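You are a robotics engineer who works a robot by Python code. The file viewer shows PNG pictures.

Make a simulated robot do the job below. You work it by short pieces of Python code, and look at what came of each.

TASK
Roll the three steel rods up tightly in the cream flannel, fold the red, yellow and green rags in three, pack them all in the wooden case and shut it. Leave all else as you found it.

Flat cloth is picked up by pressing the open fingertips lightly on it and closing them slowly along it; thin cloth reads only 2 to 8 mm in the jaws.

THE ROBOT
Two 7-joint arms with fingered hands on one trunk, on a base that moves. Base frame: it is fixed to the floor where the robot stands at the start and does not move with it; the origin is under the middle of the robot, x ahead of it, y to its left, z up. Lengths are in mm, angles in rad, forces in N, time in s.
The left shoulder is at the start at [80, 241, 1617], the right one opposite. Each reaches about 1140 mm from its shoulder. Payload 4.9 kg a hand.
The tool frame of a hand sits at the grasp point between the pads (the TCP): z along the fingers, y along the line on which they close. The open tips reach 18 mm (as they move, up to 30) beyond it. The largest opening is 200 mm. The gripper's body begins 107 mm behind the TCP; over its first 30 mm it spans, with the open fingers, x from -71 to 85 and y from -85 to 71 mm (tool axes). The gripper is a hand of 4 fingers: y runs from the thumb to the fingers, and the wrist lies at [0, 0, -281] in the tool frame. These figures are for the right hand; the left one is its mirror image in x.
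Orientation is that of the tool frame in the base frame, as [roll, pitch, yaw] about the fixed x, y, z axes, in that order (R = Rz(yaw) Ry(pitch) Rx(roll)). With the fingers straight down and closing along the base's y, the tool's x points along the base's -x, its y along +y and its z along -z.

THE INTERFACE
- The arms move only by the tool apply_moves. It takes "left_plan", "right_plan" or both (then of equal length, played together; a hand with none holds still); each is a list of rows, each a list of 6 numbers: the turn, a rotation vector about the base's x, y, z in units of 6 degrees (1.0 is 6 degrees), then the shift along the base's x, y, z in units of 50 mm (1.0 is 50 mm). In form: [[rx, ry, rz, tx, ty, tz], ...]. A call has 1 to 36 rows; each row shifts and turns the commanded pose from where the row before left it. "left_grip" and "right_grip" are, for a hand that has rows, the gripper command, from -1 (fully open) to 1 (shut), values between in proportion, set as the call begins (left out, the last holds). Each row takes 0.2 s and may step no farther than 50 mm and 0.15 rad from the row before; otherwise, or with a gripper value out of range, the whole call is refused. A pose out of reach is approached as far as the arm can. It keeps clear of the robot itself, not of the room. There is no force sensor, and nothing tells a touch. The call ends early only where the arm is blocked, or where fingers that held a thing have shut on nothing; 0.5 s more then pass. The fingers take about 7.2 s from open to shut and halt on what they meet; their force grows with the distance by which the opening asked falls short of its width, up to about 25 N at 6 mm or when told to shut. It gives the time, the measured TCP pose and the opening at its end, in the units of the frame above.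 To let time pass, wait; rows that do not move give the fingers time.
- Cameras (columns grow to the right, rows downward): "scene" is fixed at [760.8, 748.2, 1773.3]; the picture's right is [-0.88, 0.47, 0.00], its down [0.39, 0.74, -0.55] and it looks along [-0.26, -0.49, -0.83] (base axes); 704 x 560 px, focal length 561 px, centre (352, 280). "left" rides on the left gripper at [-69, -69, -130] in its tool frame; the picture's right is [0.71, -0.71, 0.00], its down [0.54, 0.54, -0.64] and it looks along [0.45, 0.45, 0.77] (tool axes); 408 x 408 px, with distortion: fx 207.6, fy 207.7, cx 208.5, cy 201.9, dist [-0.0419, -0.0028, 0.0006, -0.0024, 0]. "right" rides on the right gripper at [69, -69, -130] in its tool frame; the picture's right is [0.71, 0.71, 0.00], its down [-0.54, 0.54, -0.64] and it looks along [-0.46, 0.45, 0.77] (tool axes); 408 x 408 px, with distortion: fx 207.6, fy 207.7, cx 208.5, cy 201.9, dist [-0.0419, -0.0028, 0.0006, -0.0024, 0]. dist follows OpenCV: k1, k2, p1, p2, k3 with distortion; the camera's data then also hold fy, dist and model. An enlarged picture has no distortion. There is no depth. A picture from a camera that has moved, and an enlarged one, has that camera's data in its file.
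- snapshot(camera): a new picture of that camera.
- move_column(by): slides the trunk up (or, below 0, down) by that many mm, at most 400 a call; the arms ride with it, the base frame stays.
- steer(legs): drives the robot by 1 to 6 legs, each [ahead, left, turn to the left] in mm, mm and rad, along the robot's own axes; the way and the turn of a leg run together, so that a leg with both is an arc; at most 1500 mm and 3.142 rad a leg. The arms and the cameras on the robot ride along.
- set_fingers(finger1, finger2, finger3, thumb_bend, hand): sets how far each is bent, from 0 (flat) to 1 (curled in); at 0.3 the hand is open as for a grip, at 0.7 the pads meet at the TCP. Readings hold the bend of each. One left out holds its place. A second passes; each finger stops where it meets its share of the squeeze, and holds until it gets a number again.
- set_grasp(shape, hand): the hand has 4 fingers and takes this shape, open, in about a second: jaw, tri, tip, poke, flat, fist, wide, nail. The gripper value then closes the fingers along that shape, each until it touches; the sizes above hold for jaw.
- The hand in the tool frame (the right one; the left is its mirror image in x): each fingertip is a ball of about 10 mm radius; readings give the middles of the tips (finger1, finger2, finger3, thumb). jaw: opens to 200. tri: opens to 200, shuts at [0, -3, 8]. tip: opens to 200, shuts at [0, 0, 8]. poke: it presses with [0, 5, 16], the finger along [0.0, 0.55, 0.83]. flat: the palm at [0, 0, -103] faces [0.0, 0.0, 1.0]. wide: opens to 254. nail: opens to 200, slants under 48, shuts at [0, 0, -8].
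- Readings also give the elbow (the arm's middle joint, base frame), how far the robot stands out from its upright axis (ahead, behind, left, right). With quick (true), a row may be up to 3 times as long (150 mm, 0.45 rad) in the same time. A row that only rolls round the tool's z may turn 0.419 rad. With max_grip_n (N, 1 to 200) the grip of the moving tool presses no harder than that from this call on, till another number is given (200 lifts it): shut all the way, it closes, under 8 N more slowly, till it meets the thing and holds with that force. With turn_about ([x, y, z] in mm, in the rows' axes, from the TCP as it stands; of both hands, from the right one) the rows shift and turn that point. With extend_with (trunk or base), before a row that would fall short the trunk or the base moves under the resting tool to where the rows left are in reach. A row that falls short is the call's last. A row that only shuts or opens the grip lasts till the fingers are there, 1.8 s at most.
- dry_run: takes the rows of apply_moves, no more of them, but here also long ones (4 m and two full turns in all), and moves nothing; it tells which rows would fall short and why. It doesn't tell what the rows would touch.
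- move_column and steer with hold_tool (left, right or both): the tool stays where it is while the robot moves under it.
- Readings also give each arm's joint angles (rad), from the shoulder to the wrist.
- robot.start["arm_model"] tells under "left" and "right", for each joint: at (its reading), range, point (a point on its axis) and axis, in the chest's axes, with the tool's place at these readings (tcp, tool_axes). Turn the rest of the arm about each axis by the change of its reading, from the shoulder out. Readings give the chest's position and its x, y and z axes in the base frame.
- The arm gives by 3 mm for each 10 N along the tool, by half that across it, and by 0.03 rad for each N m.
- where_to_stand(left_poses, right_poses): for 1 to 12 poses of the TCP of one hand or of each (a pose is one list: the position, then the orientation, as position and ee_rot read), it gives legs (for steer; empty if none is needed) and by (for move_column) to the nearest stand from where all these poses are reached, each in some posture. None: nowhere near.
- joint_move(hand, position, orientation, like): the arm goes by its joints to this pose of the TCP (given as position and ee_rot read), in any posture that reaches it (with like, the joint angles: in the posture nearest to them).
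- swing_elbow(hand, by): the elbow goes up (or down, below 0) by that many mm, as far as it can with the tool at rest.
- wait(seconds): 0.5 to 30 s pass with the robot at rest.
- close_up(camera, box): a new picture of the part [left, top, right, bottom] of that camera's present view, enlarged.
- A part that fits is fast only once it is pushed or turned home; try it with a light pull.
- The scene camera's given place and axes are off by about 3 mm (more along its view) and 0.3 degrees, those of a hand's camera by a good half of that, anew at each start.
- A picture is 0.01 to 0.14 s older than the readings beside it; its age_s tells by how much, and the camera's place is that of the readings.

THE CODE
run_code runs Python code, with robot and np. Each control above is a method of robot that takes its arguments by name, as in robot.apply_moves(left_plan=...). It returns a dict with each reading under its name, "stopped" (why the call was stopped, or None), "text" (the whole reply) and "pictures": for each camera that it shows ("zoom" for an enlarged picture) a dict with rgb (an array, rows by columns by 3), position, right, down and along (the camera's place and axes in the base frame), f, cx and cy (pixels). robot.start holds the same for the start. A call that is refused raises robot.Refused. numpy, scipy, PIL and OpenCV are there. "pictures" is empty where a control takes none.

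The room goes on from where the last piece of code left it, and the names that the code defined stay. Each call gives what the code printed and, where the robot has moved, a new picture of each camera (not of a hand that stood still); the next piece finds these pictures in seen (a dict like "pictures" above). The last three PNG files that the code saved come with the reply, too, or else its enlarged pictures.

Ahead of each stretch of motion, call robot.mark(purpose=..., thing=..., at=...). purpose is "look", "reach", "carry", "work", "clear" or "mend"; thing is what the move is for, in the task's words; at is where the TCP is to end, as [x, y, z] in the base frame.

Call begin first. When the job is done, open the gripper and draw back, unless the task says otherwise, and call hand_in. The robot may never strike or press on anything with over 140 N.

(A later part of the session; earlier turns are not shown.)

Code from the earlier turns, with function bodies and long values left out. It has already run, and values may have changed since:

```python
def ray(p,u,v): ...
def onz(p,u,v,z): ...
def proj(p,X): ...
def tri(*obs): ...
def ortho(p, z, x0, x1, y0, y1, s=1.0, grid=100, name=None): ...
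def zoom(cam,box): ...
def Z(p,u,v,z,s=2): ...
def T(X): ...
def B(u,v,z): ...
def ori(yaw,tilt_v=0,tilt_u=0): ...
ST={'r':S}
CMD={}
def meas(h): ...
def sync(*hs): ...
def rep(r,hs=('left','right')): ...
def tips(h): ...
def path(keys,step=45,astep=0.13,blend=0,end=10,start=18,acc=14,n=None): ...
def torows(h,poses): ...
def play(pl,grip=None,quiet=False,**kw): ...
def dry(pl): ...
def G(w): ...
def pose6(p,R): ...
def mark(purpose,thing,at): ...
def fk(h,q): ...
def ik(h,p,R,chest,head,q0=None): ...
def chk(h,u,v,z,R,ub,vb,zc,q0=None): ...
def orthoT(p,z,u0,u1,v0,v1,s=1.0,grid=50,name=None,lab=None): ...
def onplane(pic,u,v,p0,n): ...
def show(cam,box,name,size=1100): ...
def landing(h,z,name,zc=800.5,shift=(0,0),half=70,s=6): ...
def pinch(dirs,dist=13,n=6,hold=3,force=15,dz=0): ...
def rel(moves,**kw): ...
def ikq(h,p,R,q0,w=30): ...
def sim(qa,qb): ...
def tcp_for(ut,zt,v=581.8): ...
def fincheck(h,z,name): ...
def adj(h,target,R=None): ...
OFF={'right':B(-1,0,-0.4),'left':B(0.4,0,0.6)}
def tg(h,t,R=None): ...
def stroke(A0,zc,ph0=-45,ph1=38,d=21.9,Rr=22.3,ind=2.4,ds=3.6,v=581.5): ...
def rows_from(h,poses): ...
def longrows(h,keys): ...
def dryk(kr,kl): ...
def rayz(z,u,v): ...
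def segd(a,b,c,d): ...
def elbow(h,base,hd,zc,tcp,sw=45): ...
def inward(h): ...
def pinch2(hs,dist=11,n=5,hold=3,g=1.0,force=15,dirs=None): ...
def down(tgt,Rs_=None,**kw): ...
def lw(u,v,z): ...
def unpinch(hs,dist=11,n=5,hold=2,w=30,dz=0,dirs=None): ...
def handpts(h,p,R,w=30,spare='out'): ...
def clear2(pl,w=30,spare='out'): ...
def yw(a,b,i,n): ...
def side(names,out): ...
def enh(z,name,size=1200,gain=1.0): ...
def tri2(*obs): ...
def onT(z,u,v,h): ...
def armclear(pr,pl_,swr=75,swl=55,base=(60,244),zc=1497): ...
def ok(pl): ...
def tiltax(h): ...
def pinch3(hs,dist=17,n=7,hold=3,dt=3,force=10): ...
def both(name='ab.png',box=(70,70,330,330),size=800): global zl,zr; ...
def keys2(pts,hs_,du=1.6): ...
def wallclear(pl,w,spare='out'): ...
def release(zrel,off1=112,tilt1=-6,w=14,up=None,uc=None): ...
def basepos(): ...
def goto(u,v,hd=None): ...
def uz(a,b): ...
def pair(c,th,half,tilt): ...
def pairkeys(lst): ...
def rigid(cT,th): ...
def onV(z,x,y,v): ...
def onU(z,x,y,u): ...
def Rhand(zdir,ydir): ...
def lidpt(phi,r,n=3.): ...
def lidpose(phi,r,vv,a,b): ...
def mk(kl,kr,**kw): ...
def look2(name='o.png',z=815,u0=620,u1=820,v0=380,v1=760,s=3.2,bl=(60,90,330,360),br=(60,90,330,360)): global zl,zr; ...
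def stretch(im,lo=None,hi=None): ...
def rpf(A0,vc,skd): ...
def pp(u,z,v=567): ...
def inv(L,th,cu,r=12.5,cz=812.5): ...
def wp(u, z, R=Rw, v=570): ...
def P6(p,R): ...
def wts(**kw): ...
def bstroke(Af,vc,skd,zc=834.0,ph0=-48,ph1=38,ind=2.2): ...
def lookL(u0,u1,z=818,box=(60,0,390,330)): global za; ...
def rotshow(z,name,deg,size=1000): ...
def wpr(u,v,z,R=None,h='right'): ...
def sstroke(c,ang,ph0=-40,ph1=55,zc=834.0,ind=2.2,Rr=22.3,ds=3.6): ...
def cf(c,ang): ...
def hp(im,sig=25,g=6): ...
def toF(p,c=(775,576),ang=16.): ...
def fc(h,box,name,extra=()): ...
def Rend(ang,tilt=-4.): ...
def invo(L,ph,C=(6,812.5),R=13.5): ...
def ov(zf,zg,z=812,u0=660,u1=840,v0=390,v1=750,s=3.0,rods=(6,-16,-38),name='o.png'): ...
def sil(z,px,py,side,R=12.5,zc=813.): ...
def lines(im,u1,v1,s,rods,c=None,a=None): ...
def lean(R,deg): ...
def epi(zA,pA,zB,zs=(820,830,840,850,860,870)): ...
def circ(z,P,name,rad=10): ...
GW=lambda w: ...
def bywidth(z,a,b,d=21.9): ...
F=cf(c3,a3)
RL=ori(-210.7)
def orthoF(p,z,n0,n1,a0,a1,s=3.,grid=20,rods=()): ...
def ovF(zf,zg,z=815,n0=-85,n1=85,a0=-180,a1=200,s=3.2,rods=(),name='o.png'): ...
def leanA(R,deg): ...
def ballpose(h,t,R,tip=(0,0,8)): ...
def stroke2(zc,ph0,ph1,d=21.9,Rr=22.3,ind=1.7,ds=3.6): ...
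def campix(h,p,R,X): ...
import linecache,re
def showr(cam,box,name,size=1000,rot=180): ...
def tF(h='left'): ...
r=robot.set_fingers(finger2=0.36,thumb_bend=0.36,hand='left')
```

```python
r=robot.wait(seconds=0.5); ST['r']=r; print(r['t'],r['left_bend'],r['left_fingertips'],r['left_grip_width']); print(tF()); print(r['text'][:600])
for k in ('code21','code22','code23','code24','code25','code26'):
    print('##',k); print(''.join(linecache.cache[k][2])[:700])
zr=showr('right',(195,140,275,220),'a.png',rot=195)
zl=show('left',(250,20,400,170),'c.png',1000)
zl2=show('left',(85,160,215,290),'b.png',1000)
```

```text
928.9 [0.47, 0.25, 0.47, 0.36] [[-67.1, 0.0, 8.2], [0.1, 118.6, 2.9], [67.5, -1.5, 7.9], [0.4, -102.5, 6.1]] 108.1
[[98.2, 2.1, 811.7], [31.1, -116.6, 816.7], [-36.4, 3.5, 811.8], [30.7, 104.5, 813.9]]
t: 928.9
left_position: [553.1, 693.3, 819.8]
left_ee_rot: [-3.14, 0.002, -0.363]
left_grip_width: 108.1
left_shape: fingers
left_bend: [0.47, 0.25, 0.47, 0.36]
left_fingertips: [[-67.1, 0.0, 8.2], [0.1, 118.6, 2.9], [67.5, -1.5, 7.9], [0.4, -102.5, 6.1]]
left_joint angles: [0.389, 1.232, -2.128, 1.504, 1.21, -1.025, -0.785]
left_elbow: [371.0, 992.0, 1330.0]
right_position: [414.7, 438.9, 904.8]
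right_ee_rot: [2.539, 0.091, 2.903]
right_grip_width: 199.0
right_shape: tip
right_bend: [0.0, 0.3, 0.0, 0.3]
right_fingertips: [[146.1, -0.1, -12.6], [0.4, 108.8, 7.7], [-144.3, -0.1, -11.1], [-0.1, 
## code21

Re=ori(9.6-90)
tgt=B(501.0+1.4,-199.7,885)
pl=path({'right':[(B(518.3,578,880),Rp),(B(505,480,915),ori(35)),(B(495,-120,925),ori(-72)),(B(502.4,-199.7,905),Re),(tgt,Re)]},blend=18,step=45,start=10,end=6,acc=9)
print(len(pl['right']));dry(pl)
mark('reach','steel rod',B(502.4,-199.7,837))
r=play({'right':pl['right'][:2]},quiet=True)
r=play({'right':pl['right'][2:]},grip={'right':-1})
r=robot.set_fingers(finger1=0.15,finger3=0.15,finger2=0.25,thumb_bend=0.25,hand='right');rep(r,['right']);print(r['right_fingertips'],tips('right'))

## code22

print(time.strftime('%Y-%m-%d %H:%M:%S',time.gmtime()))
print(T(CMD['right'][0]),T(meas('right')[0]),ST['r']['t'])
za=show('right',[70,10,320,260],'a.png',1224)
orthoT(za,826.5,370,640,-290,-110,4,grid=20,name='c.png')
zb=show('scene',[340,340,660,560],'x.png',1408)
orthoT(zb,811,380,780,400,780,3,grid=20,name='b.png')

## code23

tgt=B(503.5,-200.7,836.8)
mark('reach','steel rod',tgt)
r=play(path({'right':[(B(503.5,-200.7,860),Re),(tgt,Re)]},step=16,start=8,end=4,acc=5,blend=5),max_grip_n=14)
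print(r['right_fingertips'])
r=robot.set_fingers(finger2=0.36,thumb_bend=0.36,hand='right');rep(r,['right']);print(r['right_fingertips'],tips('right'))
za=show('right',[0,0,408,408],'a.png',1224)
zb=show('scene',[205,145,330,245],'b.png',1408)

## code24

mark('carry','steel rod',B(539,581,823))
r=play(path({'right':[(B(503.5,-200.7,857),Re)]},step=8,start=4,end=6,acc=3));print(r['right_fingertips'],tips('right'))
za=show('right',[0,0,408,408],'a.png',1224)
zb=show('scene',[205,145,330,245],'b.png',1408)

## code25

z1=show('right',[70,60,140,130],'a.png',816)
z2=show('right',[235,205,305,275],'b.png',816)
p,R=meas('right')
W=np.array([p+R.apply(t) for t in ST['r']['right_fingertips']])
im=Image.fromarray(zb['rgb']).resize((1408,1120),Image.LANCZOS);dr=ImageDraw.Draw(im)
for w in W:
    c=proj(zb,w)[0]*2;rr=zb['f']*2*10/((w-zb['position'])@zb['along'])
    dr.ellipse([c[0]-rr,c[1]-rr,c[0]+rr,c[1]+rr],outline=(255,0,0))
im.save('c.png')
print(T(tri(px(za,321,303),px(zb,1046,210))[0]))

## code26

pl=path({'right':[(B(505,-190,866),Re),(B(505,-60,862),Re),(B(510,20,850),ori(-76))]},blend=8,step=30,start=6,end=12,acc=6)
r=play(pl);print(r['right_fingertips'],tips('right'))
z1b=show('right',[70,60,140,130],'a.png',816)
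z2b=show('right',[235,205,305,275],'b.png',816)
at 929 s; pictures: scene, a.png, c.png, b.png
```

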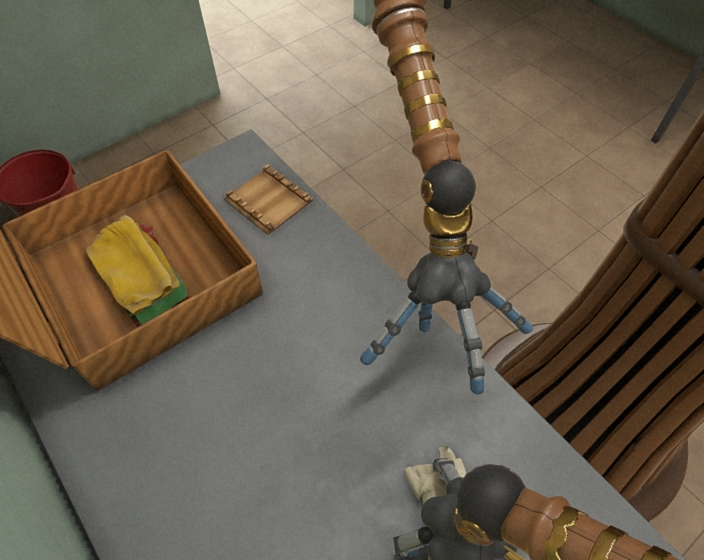

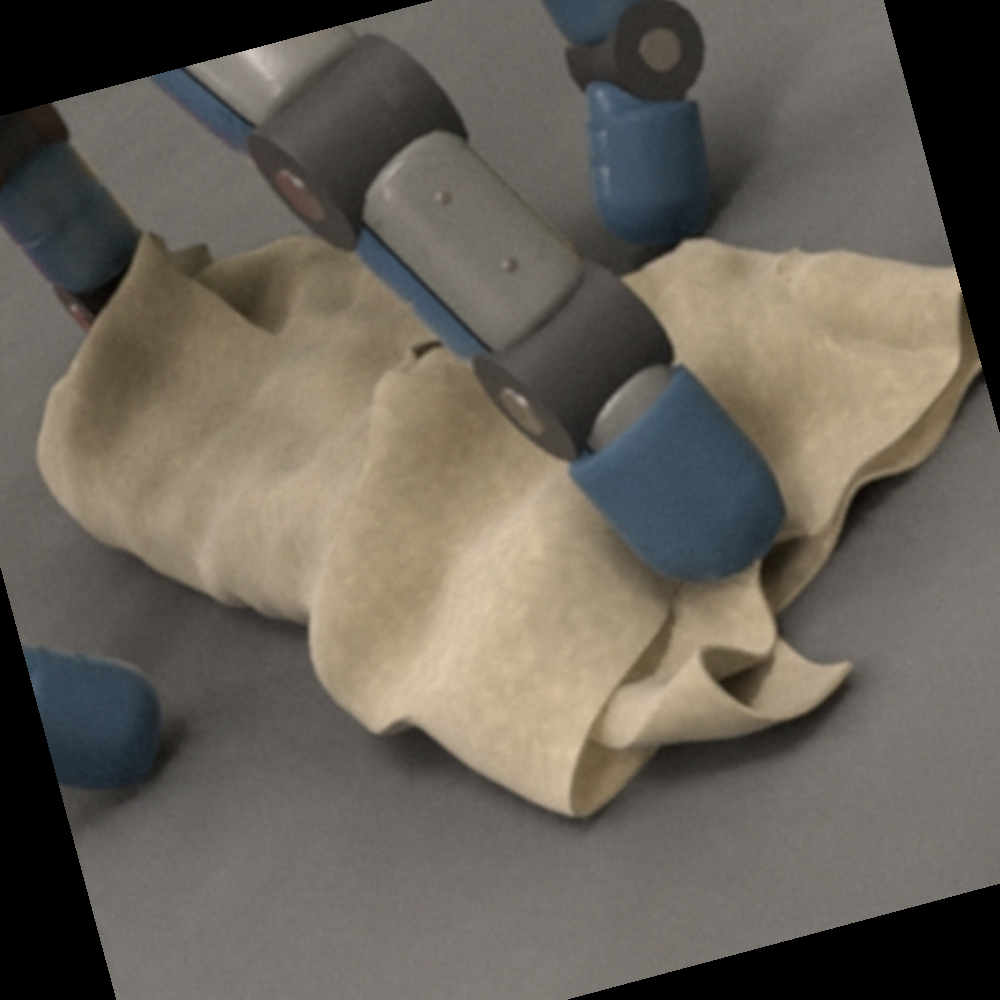

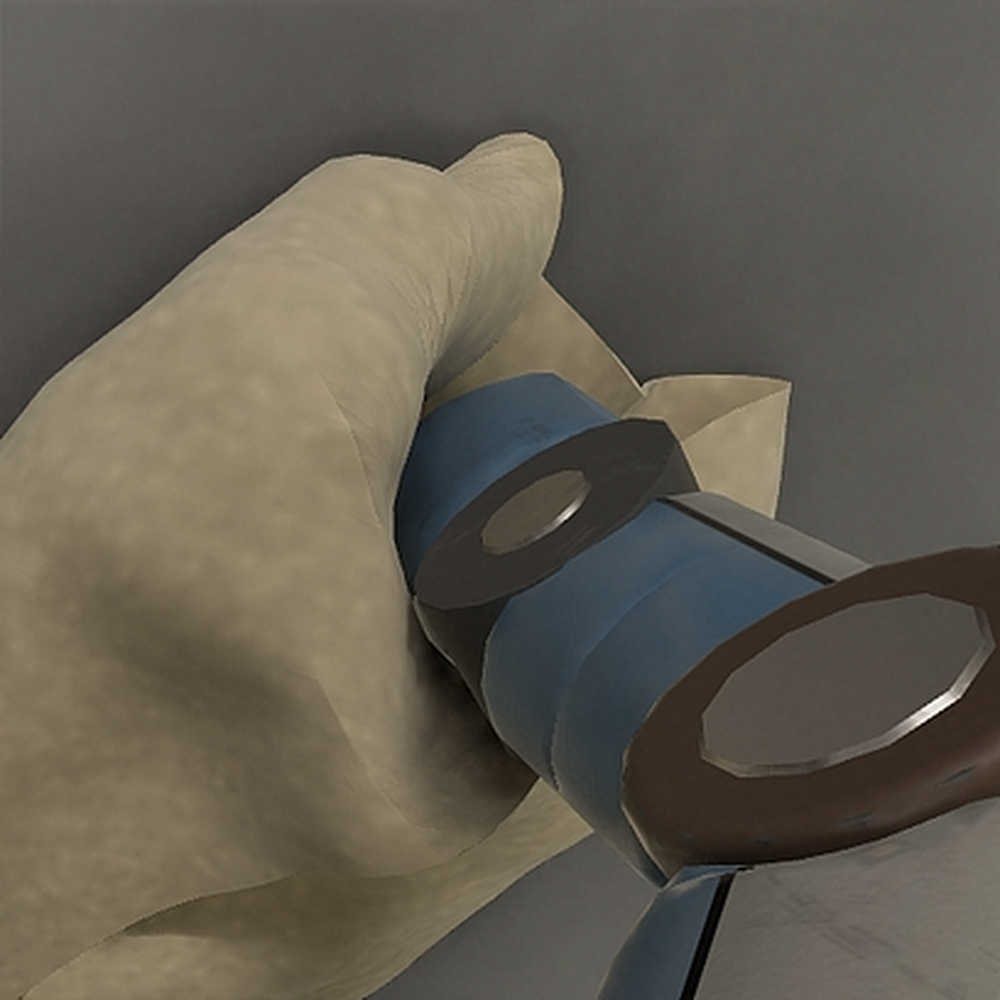

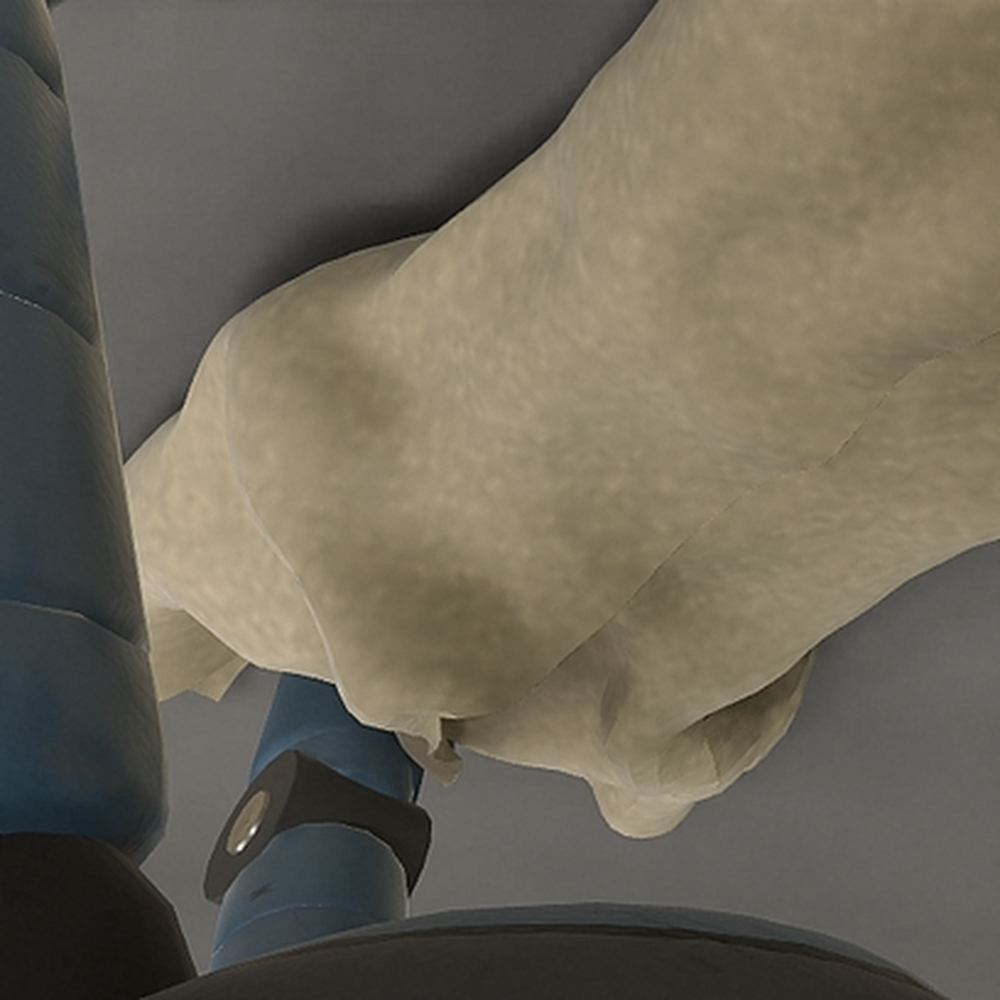

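```python
r=robot.set_fingers(finger2=0.38,thumb_bend=0.41,hand='left'); ST['r']=r; print(r['t'],r['left_bend'],r['left_fingertips'],r['left_grip_width']); print(tF())
zr=showr('right',(195,140,275,220),'a.png',rot=195)
zl=show('left',(60,0,408,300),'c.png',1200)
```

```text
930.5 [0.47, 0.2, 0.48, 0.38] [[-67.1, 0.0, 8.2], [0.1, 123.9, 0.7], [65.3, 1.3, 7.7], [0.0, -95.2, 7.3]] 101.8
[[98.0, 2.0, 811.5], [30.6, -121.8, 818.8], [-34.4, 0.9, 812.0], [31.1, 97.3, 812.6]]
at 931 s; pictures: scene, left, a.png, c.png
```

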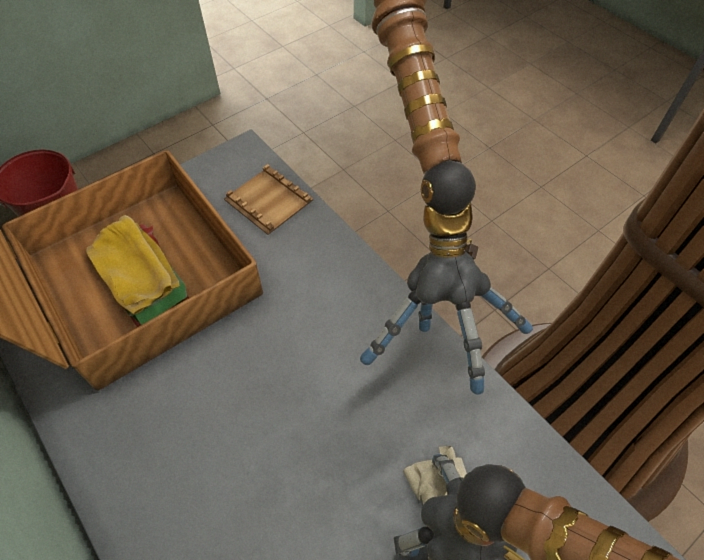

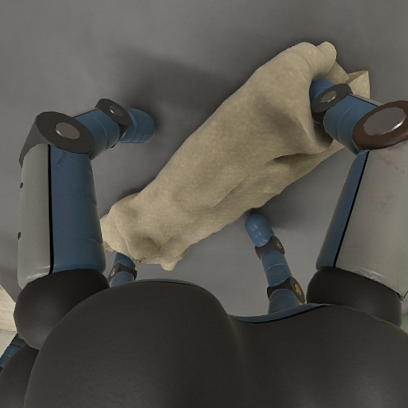

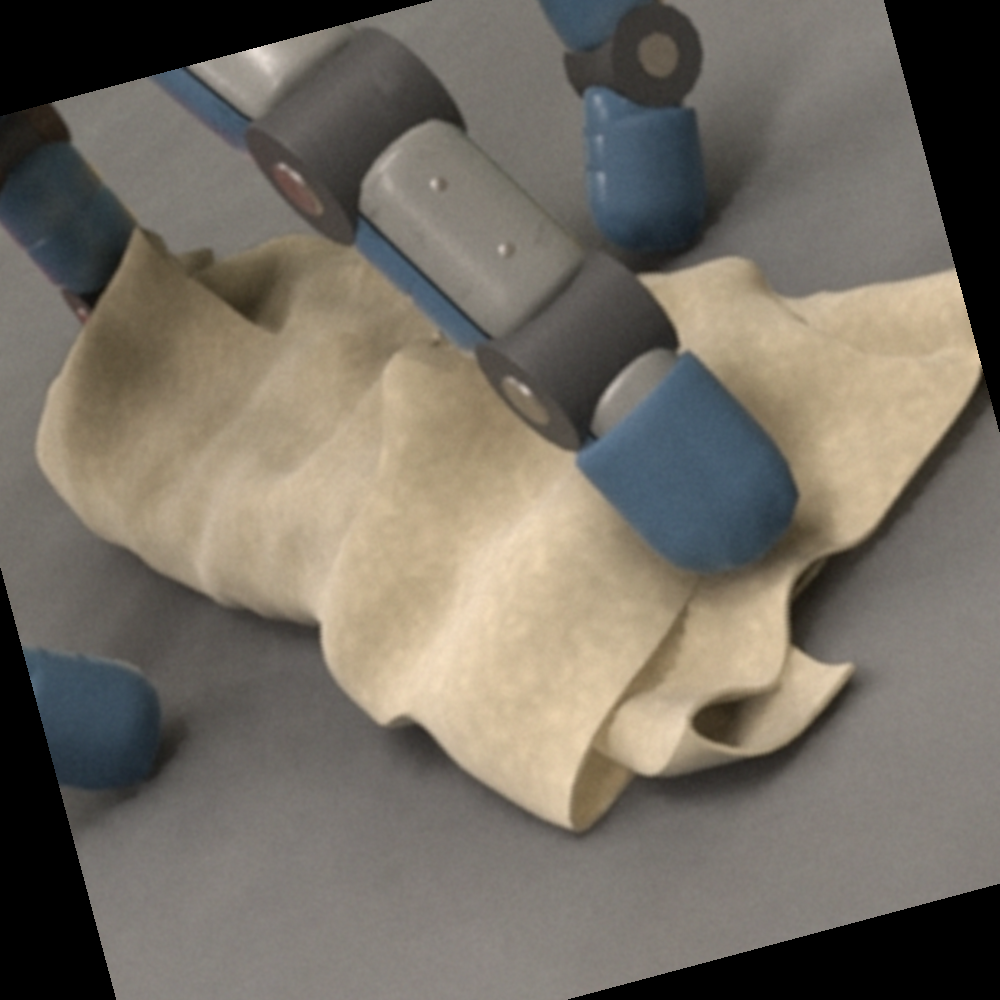

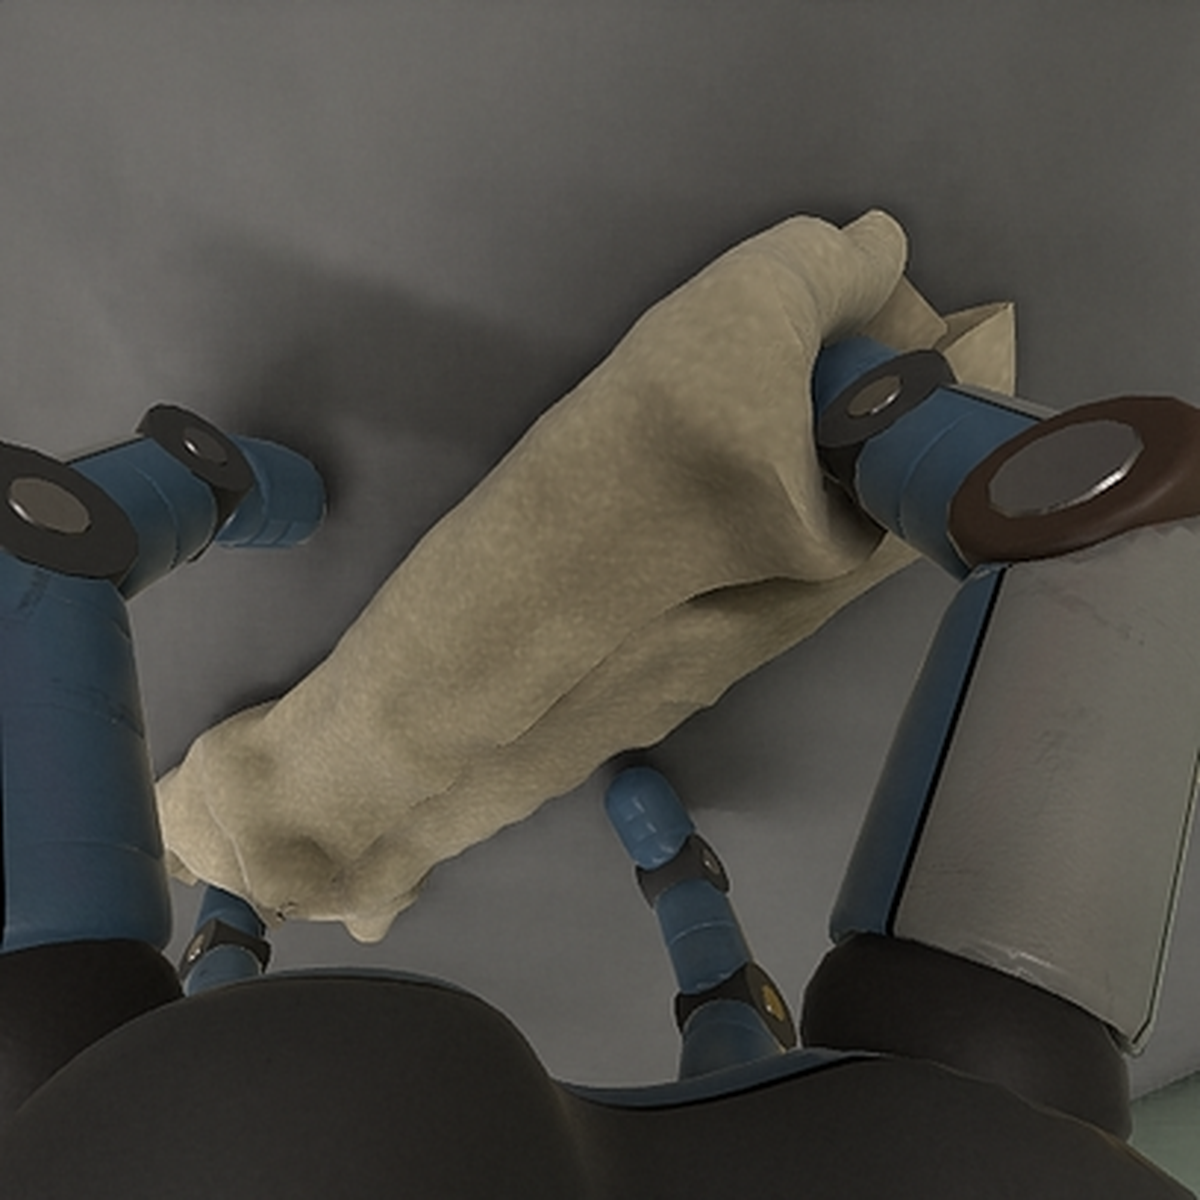

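```python
mark('mend','the flannel roll: centre the grip on the middle rod',CMD['left'][0]+OFF['left'])
r=robot.set_fingers(finger2=0.33,thumb_bend=0.29,hand='left'); ST['r']=r; print(r['t'],r['left_bend'],r['left_fingertips'],r['left_grip_width']); print(tF())
zr=showr('right',(195,140,275,220),'a.png',rot=195)
zl=show('left',(60,0,408,300),'c.png',1200)
```

```text
931.9 [0.47, 0.29, 0.47, 0.31] [[-67.1, 0.0, 8.2], [-0.3, 112.0, 6.4], [68.0, -0.5, 8.2], [0.3, -112.1, 7.2]] 116.4
[[98.2, 1.8, 812.0], [31.4, -110.3, 813.5], [-36.9, 2.2, 811.8], [30.8, 113.8, 813.1]]
at 932 s; pictures: scene, left, a.png, c.png
```

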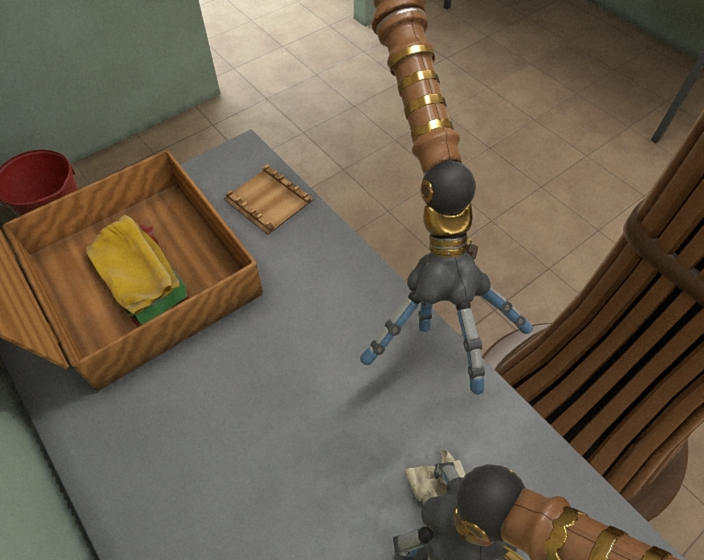

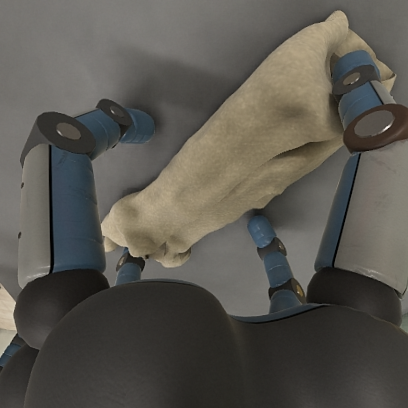

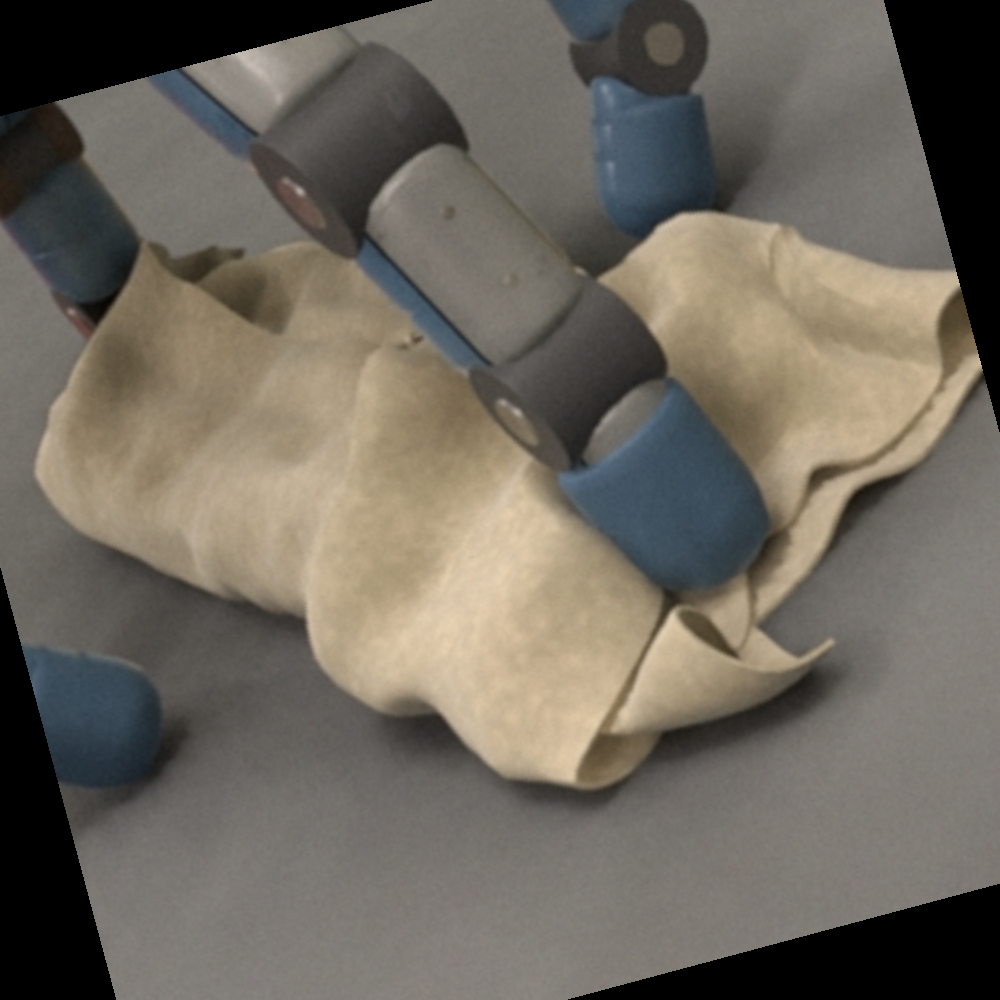

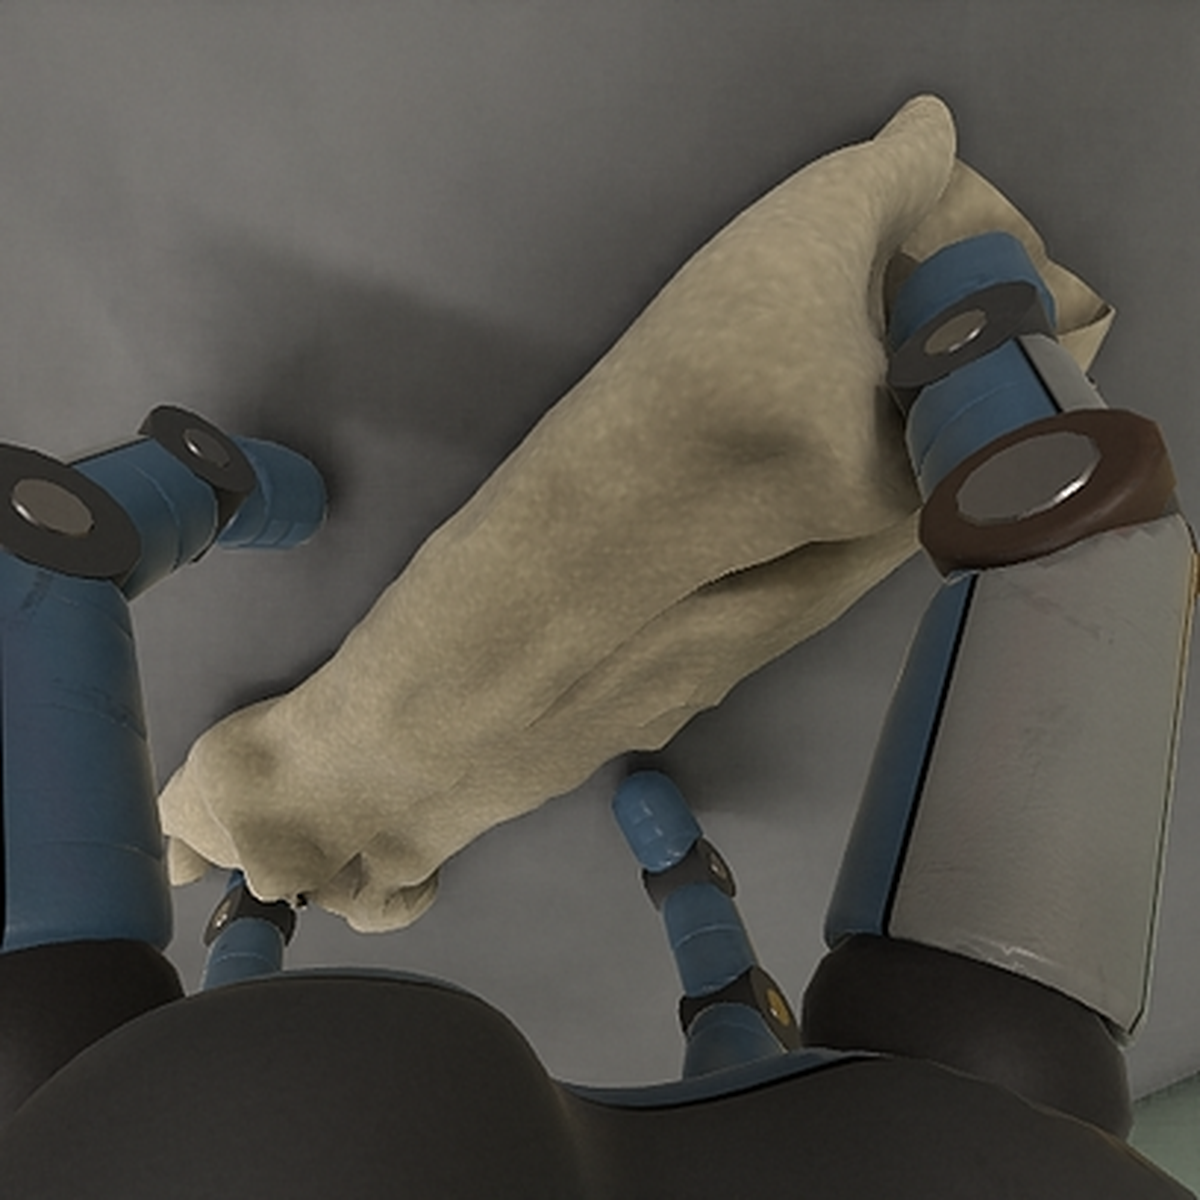

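```python
r=robot.set_fingers(finger2=0.36,thumb_bend=0.255,hand='left'); ST['r']=r; print(r['t'],r['left_bend'],r['left_fingertips'],r['left_grip_width']); print(tF())
zl=show('left',(60,0,408,300),'c.png',1200)
```

```text
933.6 [0.47, 0.34, 0.47, 0.31] [[-67.1, 0.0, 8.2], [0.3, 100.5, 6.9], [68.0, -0.5, 8.2], [-0.1, -123.4, 2.1]] 125.4
[[98.2, 1.7, 811.8], [30.6, -98.6, 812.8], [-36.9, 2.5, 811.6], [31.3, 125.2, 818.0]]
at 934 s; pictures: scene, left, c.png
```

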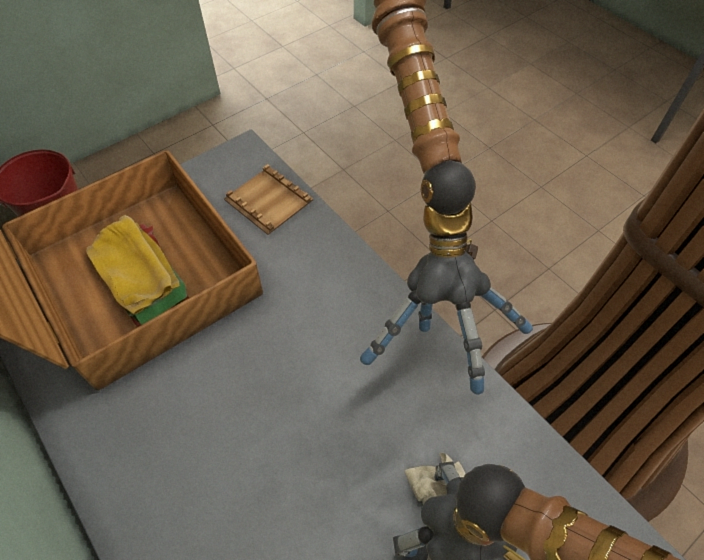

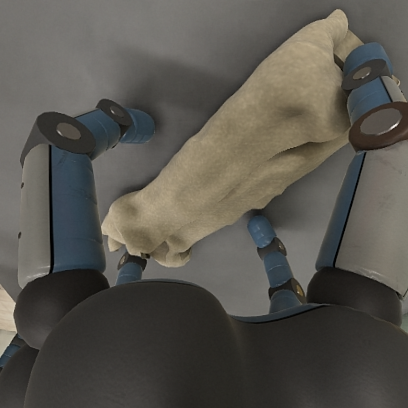

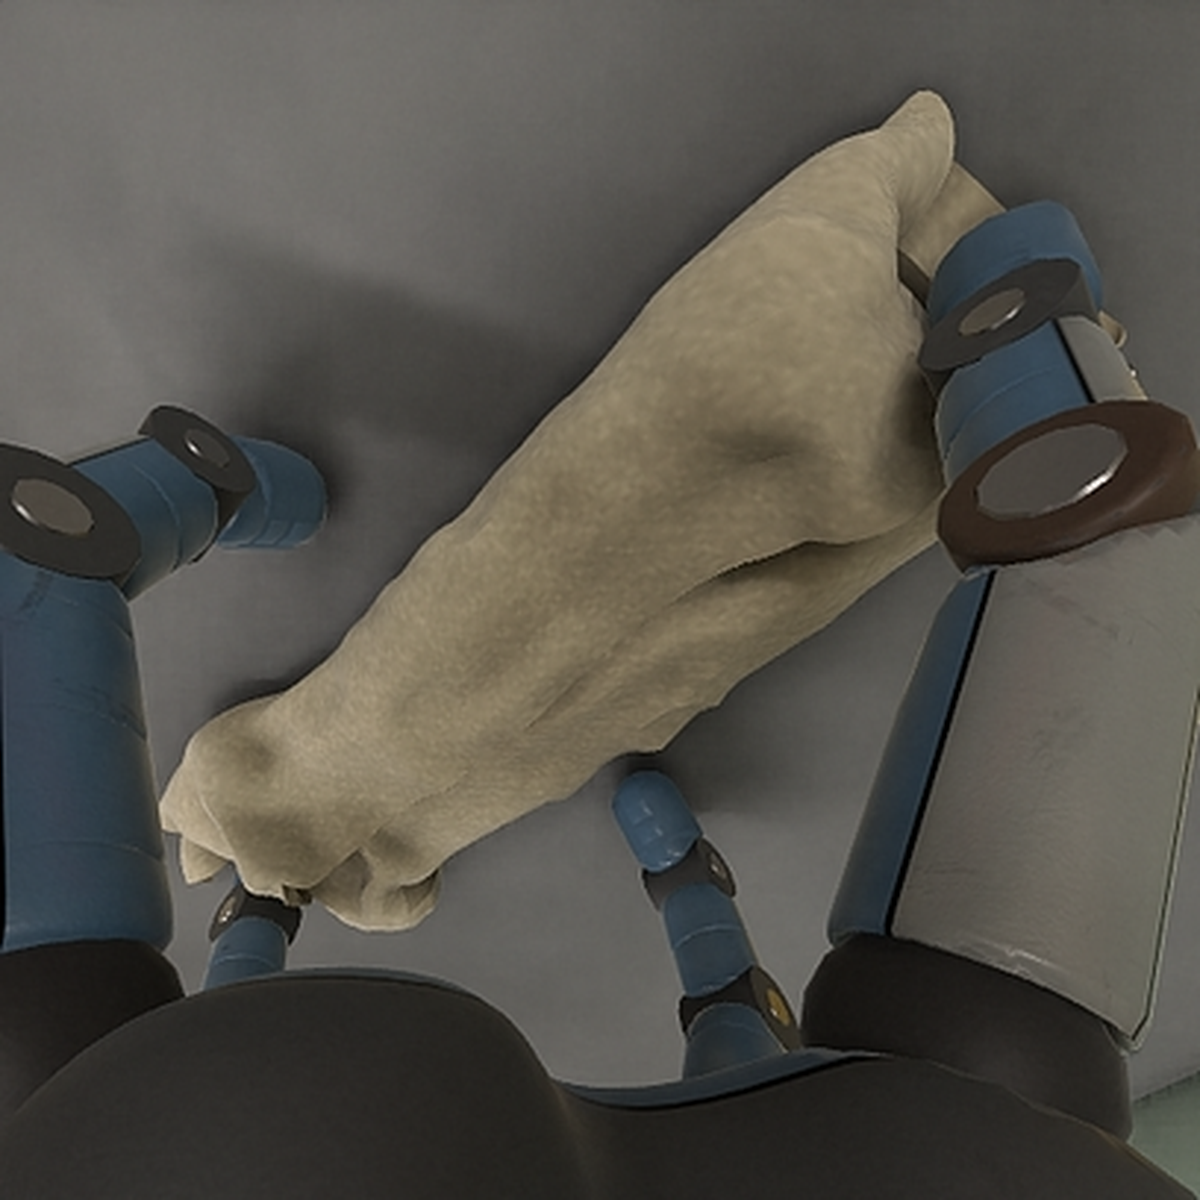

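```python
mark('reach','the flannel roll with the steel rods',CMD['left'][0]+OFF['left'])
r=robot.set_fingers(thumb_bend=0.345,hand='left'); ST['r']=r; print(r['t'],r['left_bend'],r['left_fingertips'],r['left_grip_width']); print(tF())
zr=showr('right',(195,140,275,220),'a.png',rot=195)
zl=show('left',(60,0,408,300),'c.png',1200)
```

```text
934.8 [0.47, 0.35, 0.47, 0.36] [[-67.1, 0.0, 8.2], [0.0, 96.5, 7.9], [68.0, -0.5, 8.2], [-0.2, -101.8, 8.4]] 107.1
[[98.2, 1.5, 811.8], [30.9, -94.9, 812.0], [-36.9, 2.2, 811.6], [31.4, 103.4, 811.5]]
at 935 s; pictures: scene, left, a.png, c.png
```

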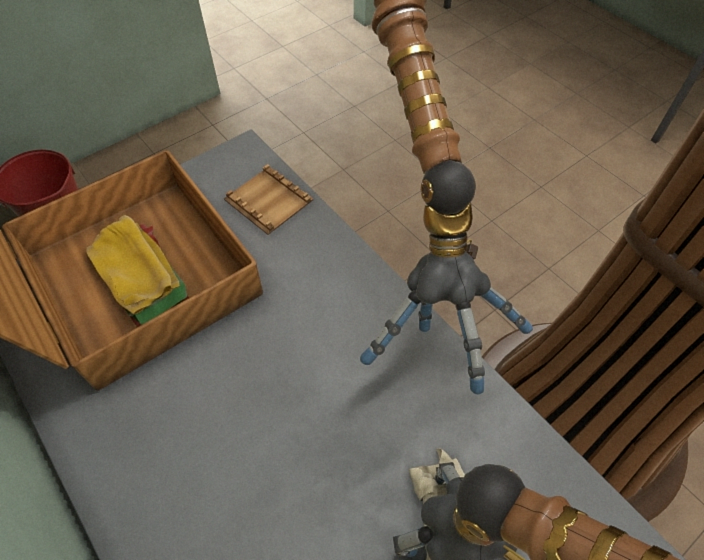

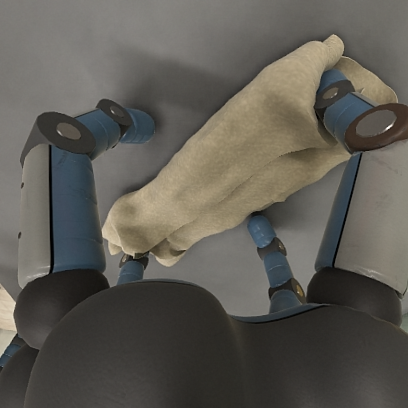

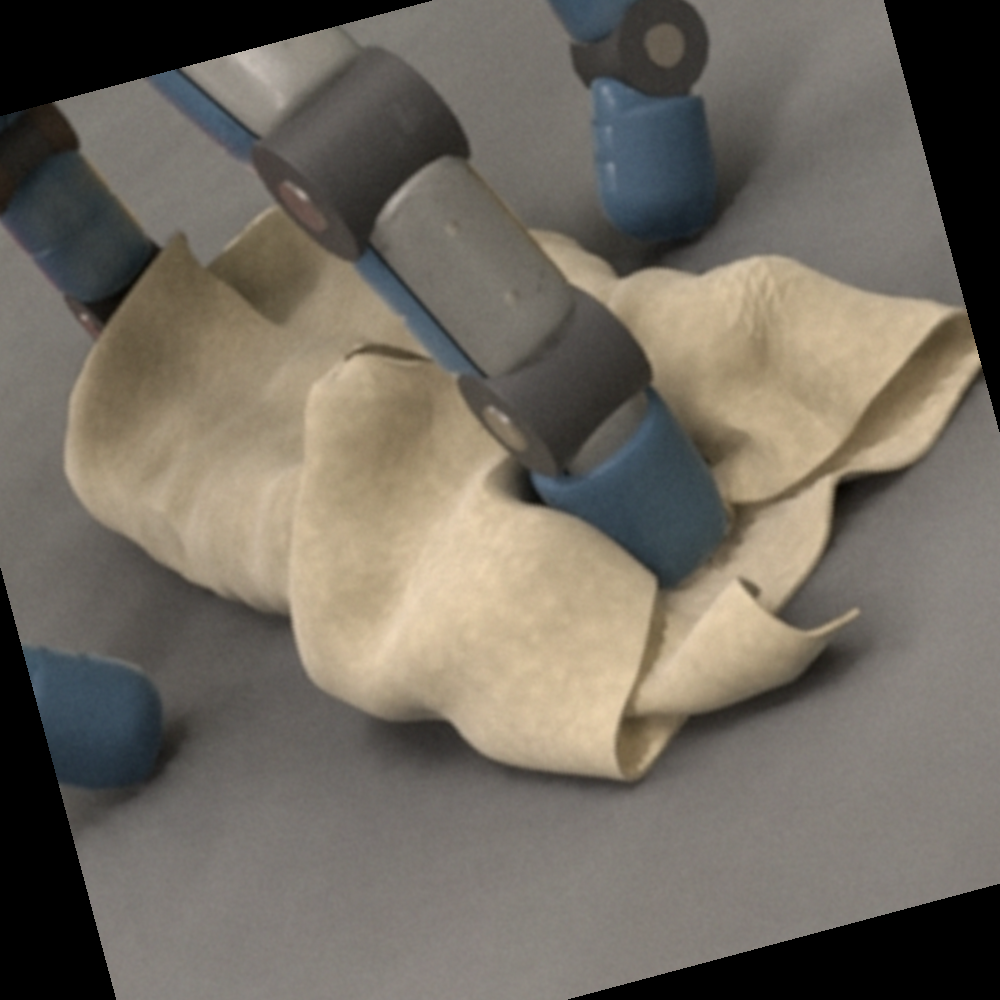

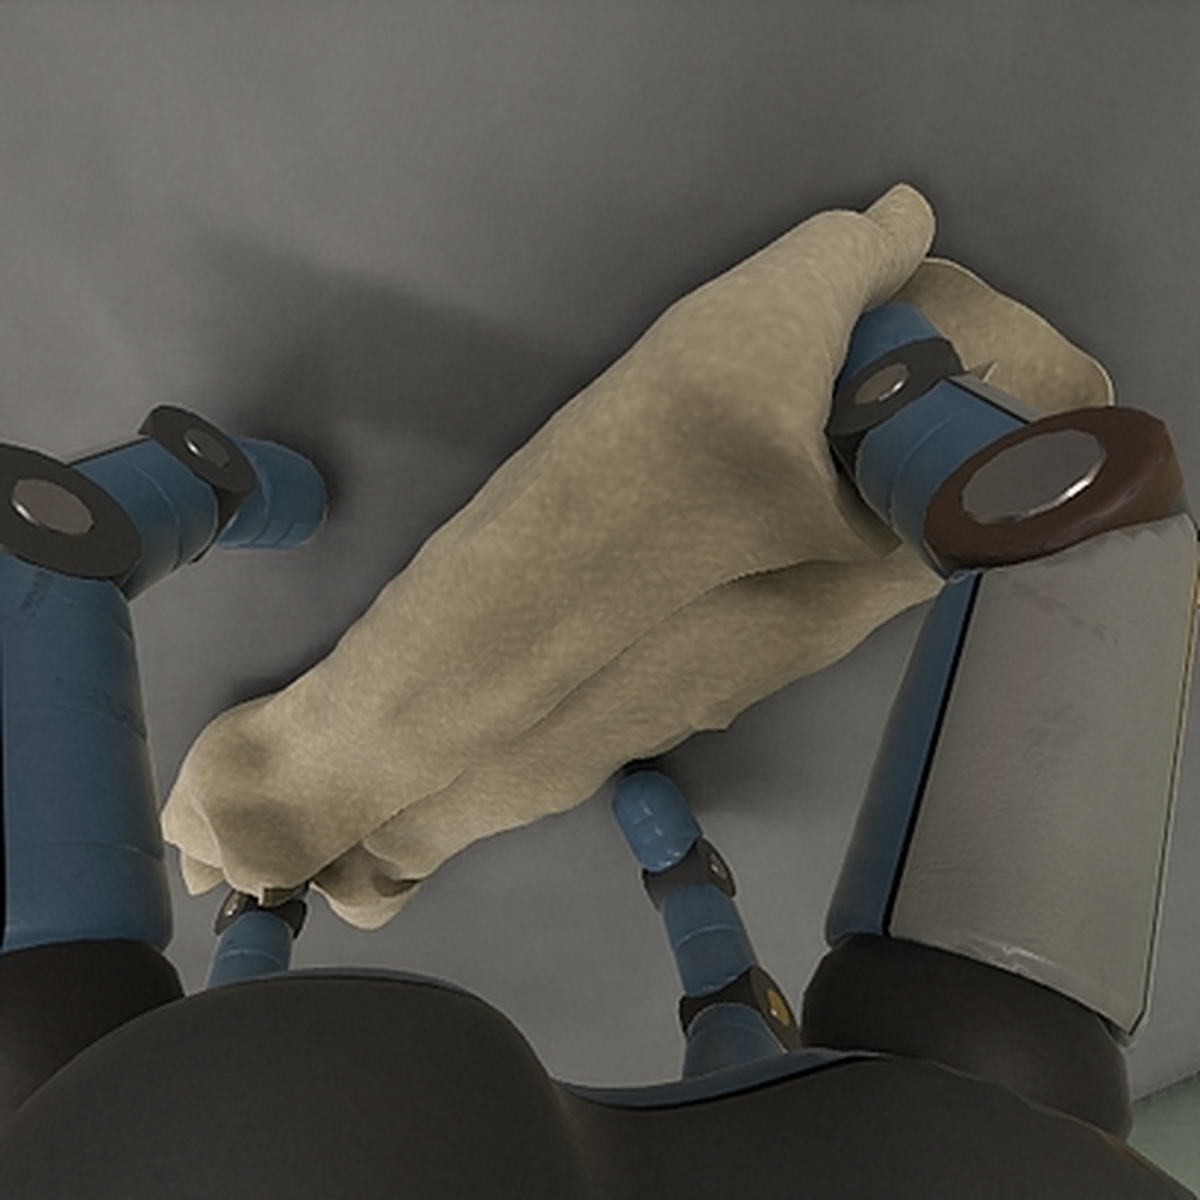

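```python
zl=show('left',(200,20,408,228),'c.png',1200)
zl2=zoom('left',(60,0,408,300))
im=orthoF(zl2,820,-70,110,-180,180,3.4,rods=[(53.2,-97,103),(31.3,-97.5,102.5),(9.4,-97,103)]); stretch(im).save('o.png')
zs=show('scene',(385,425,505,560),'b.png',900)
```

```text
at 935 s; pictures: c.png, o.png, b.png
```

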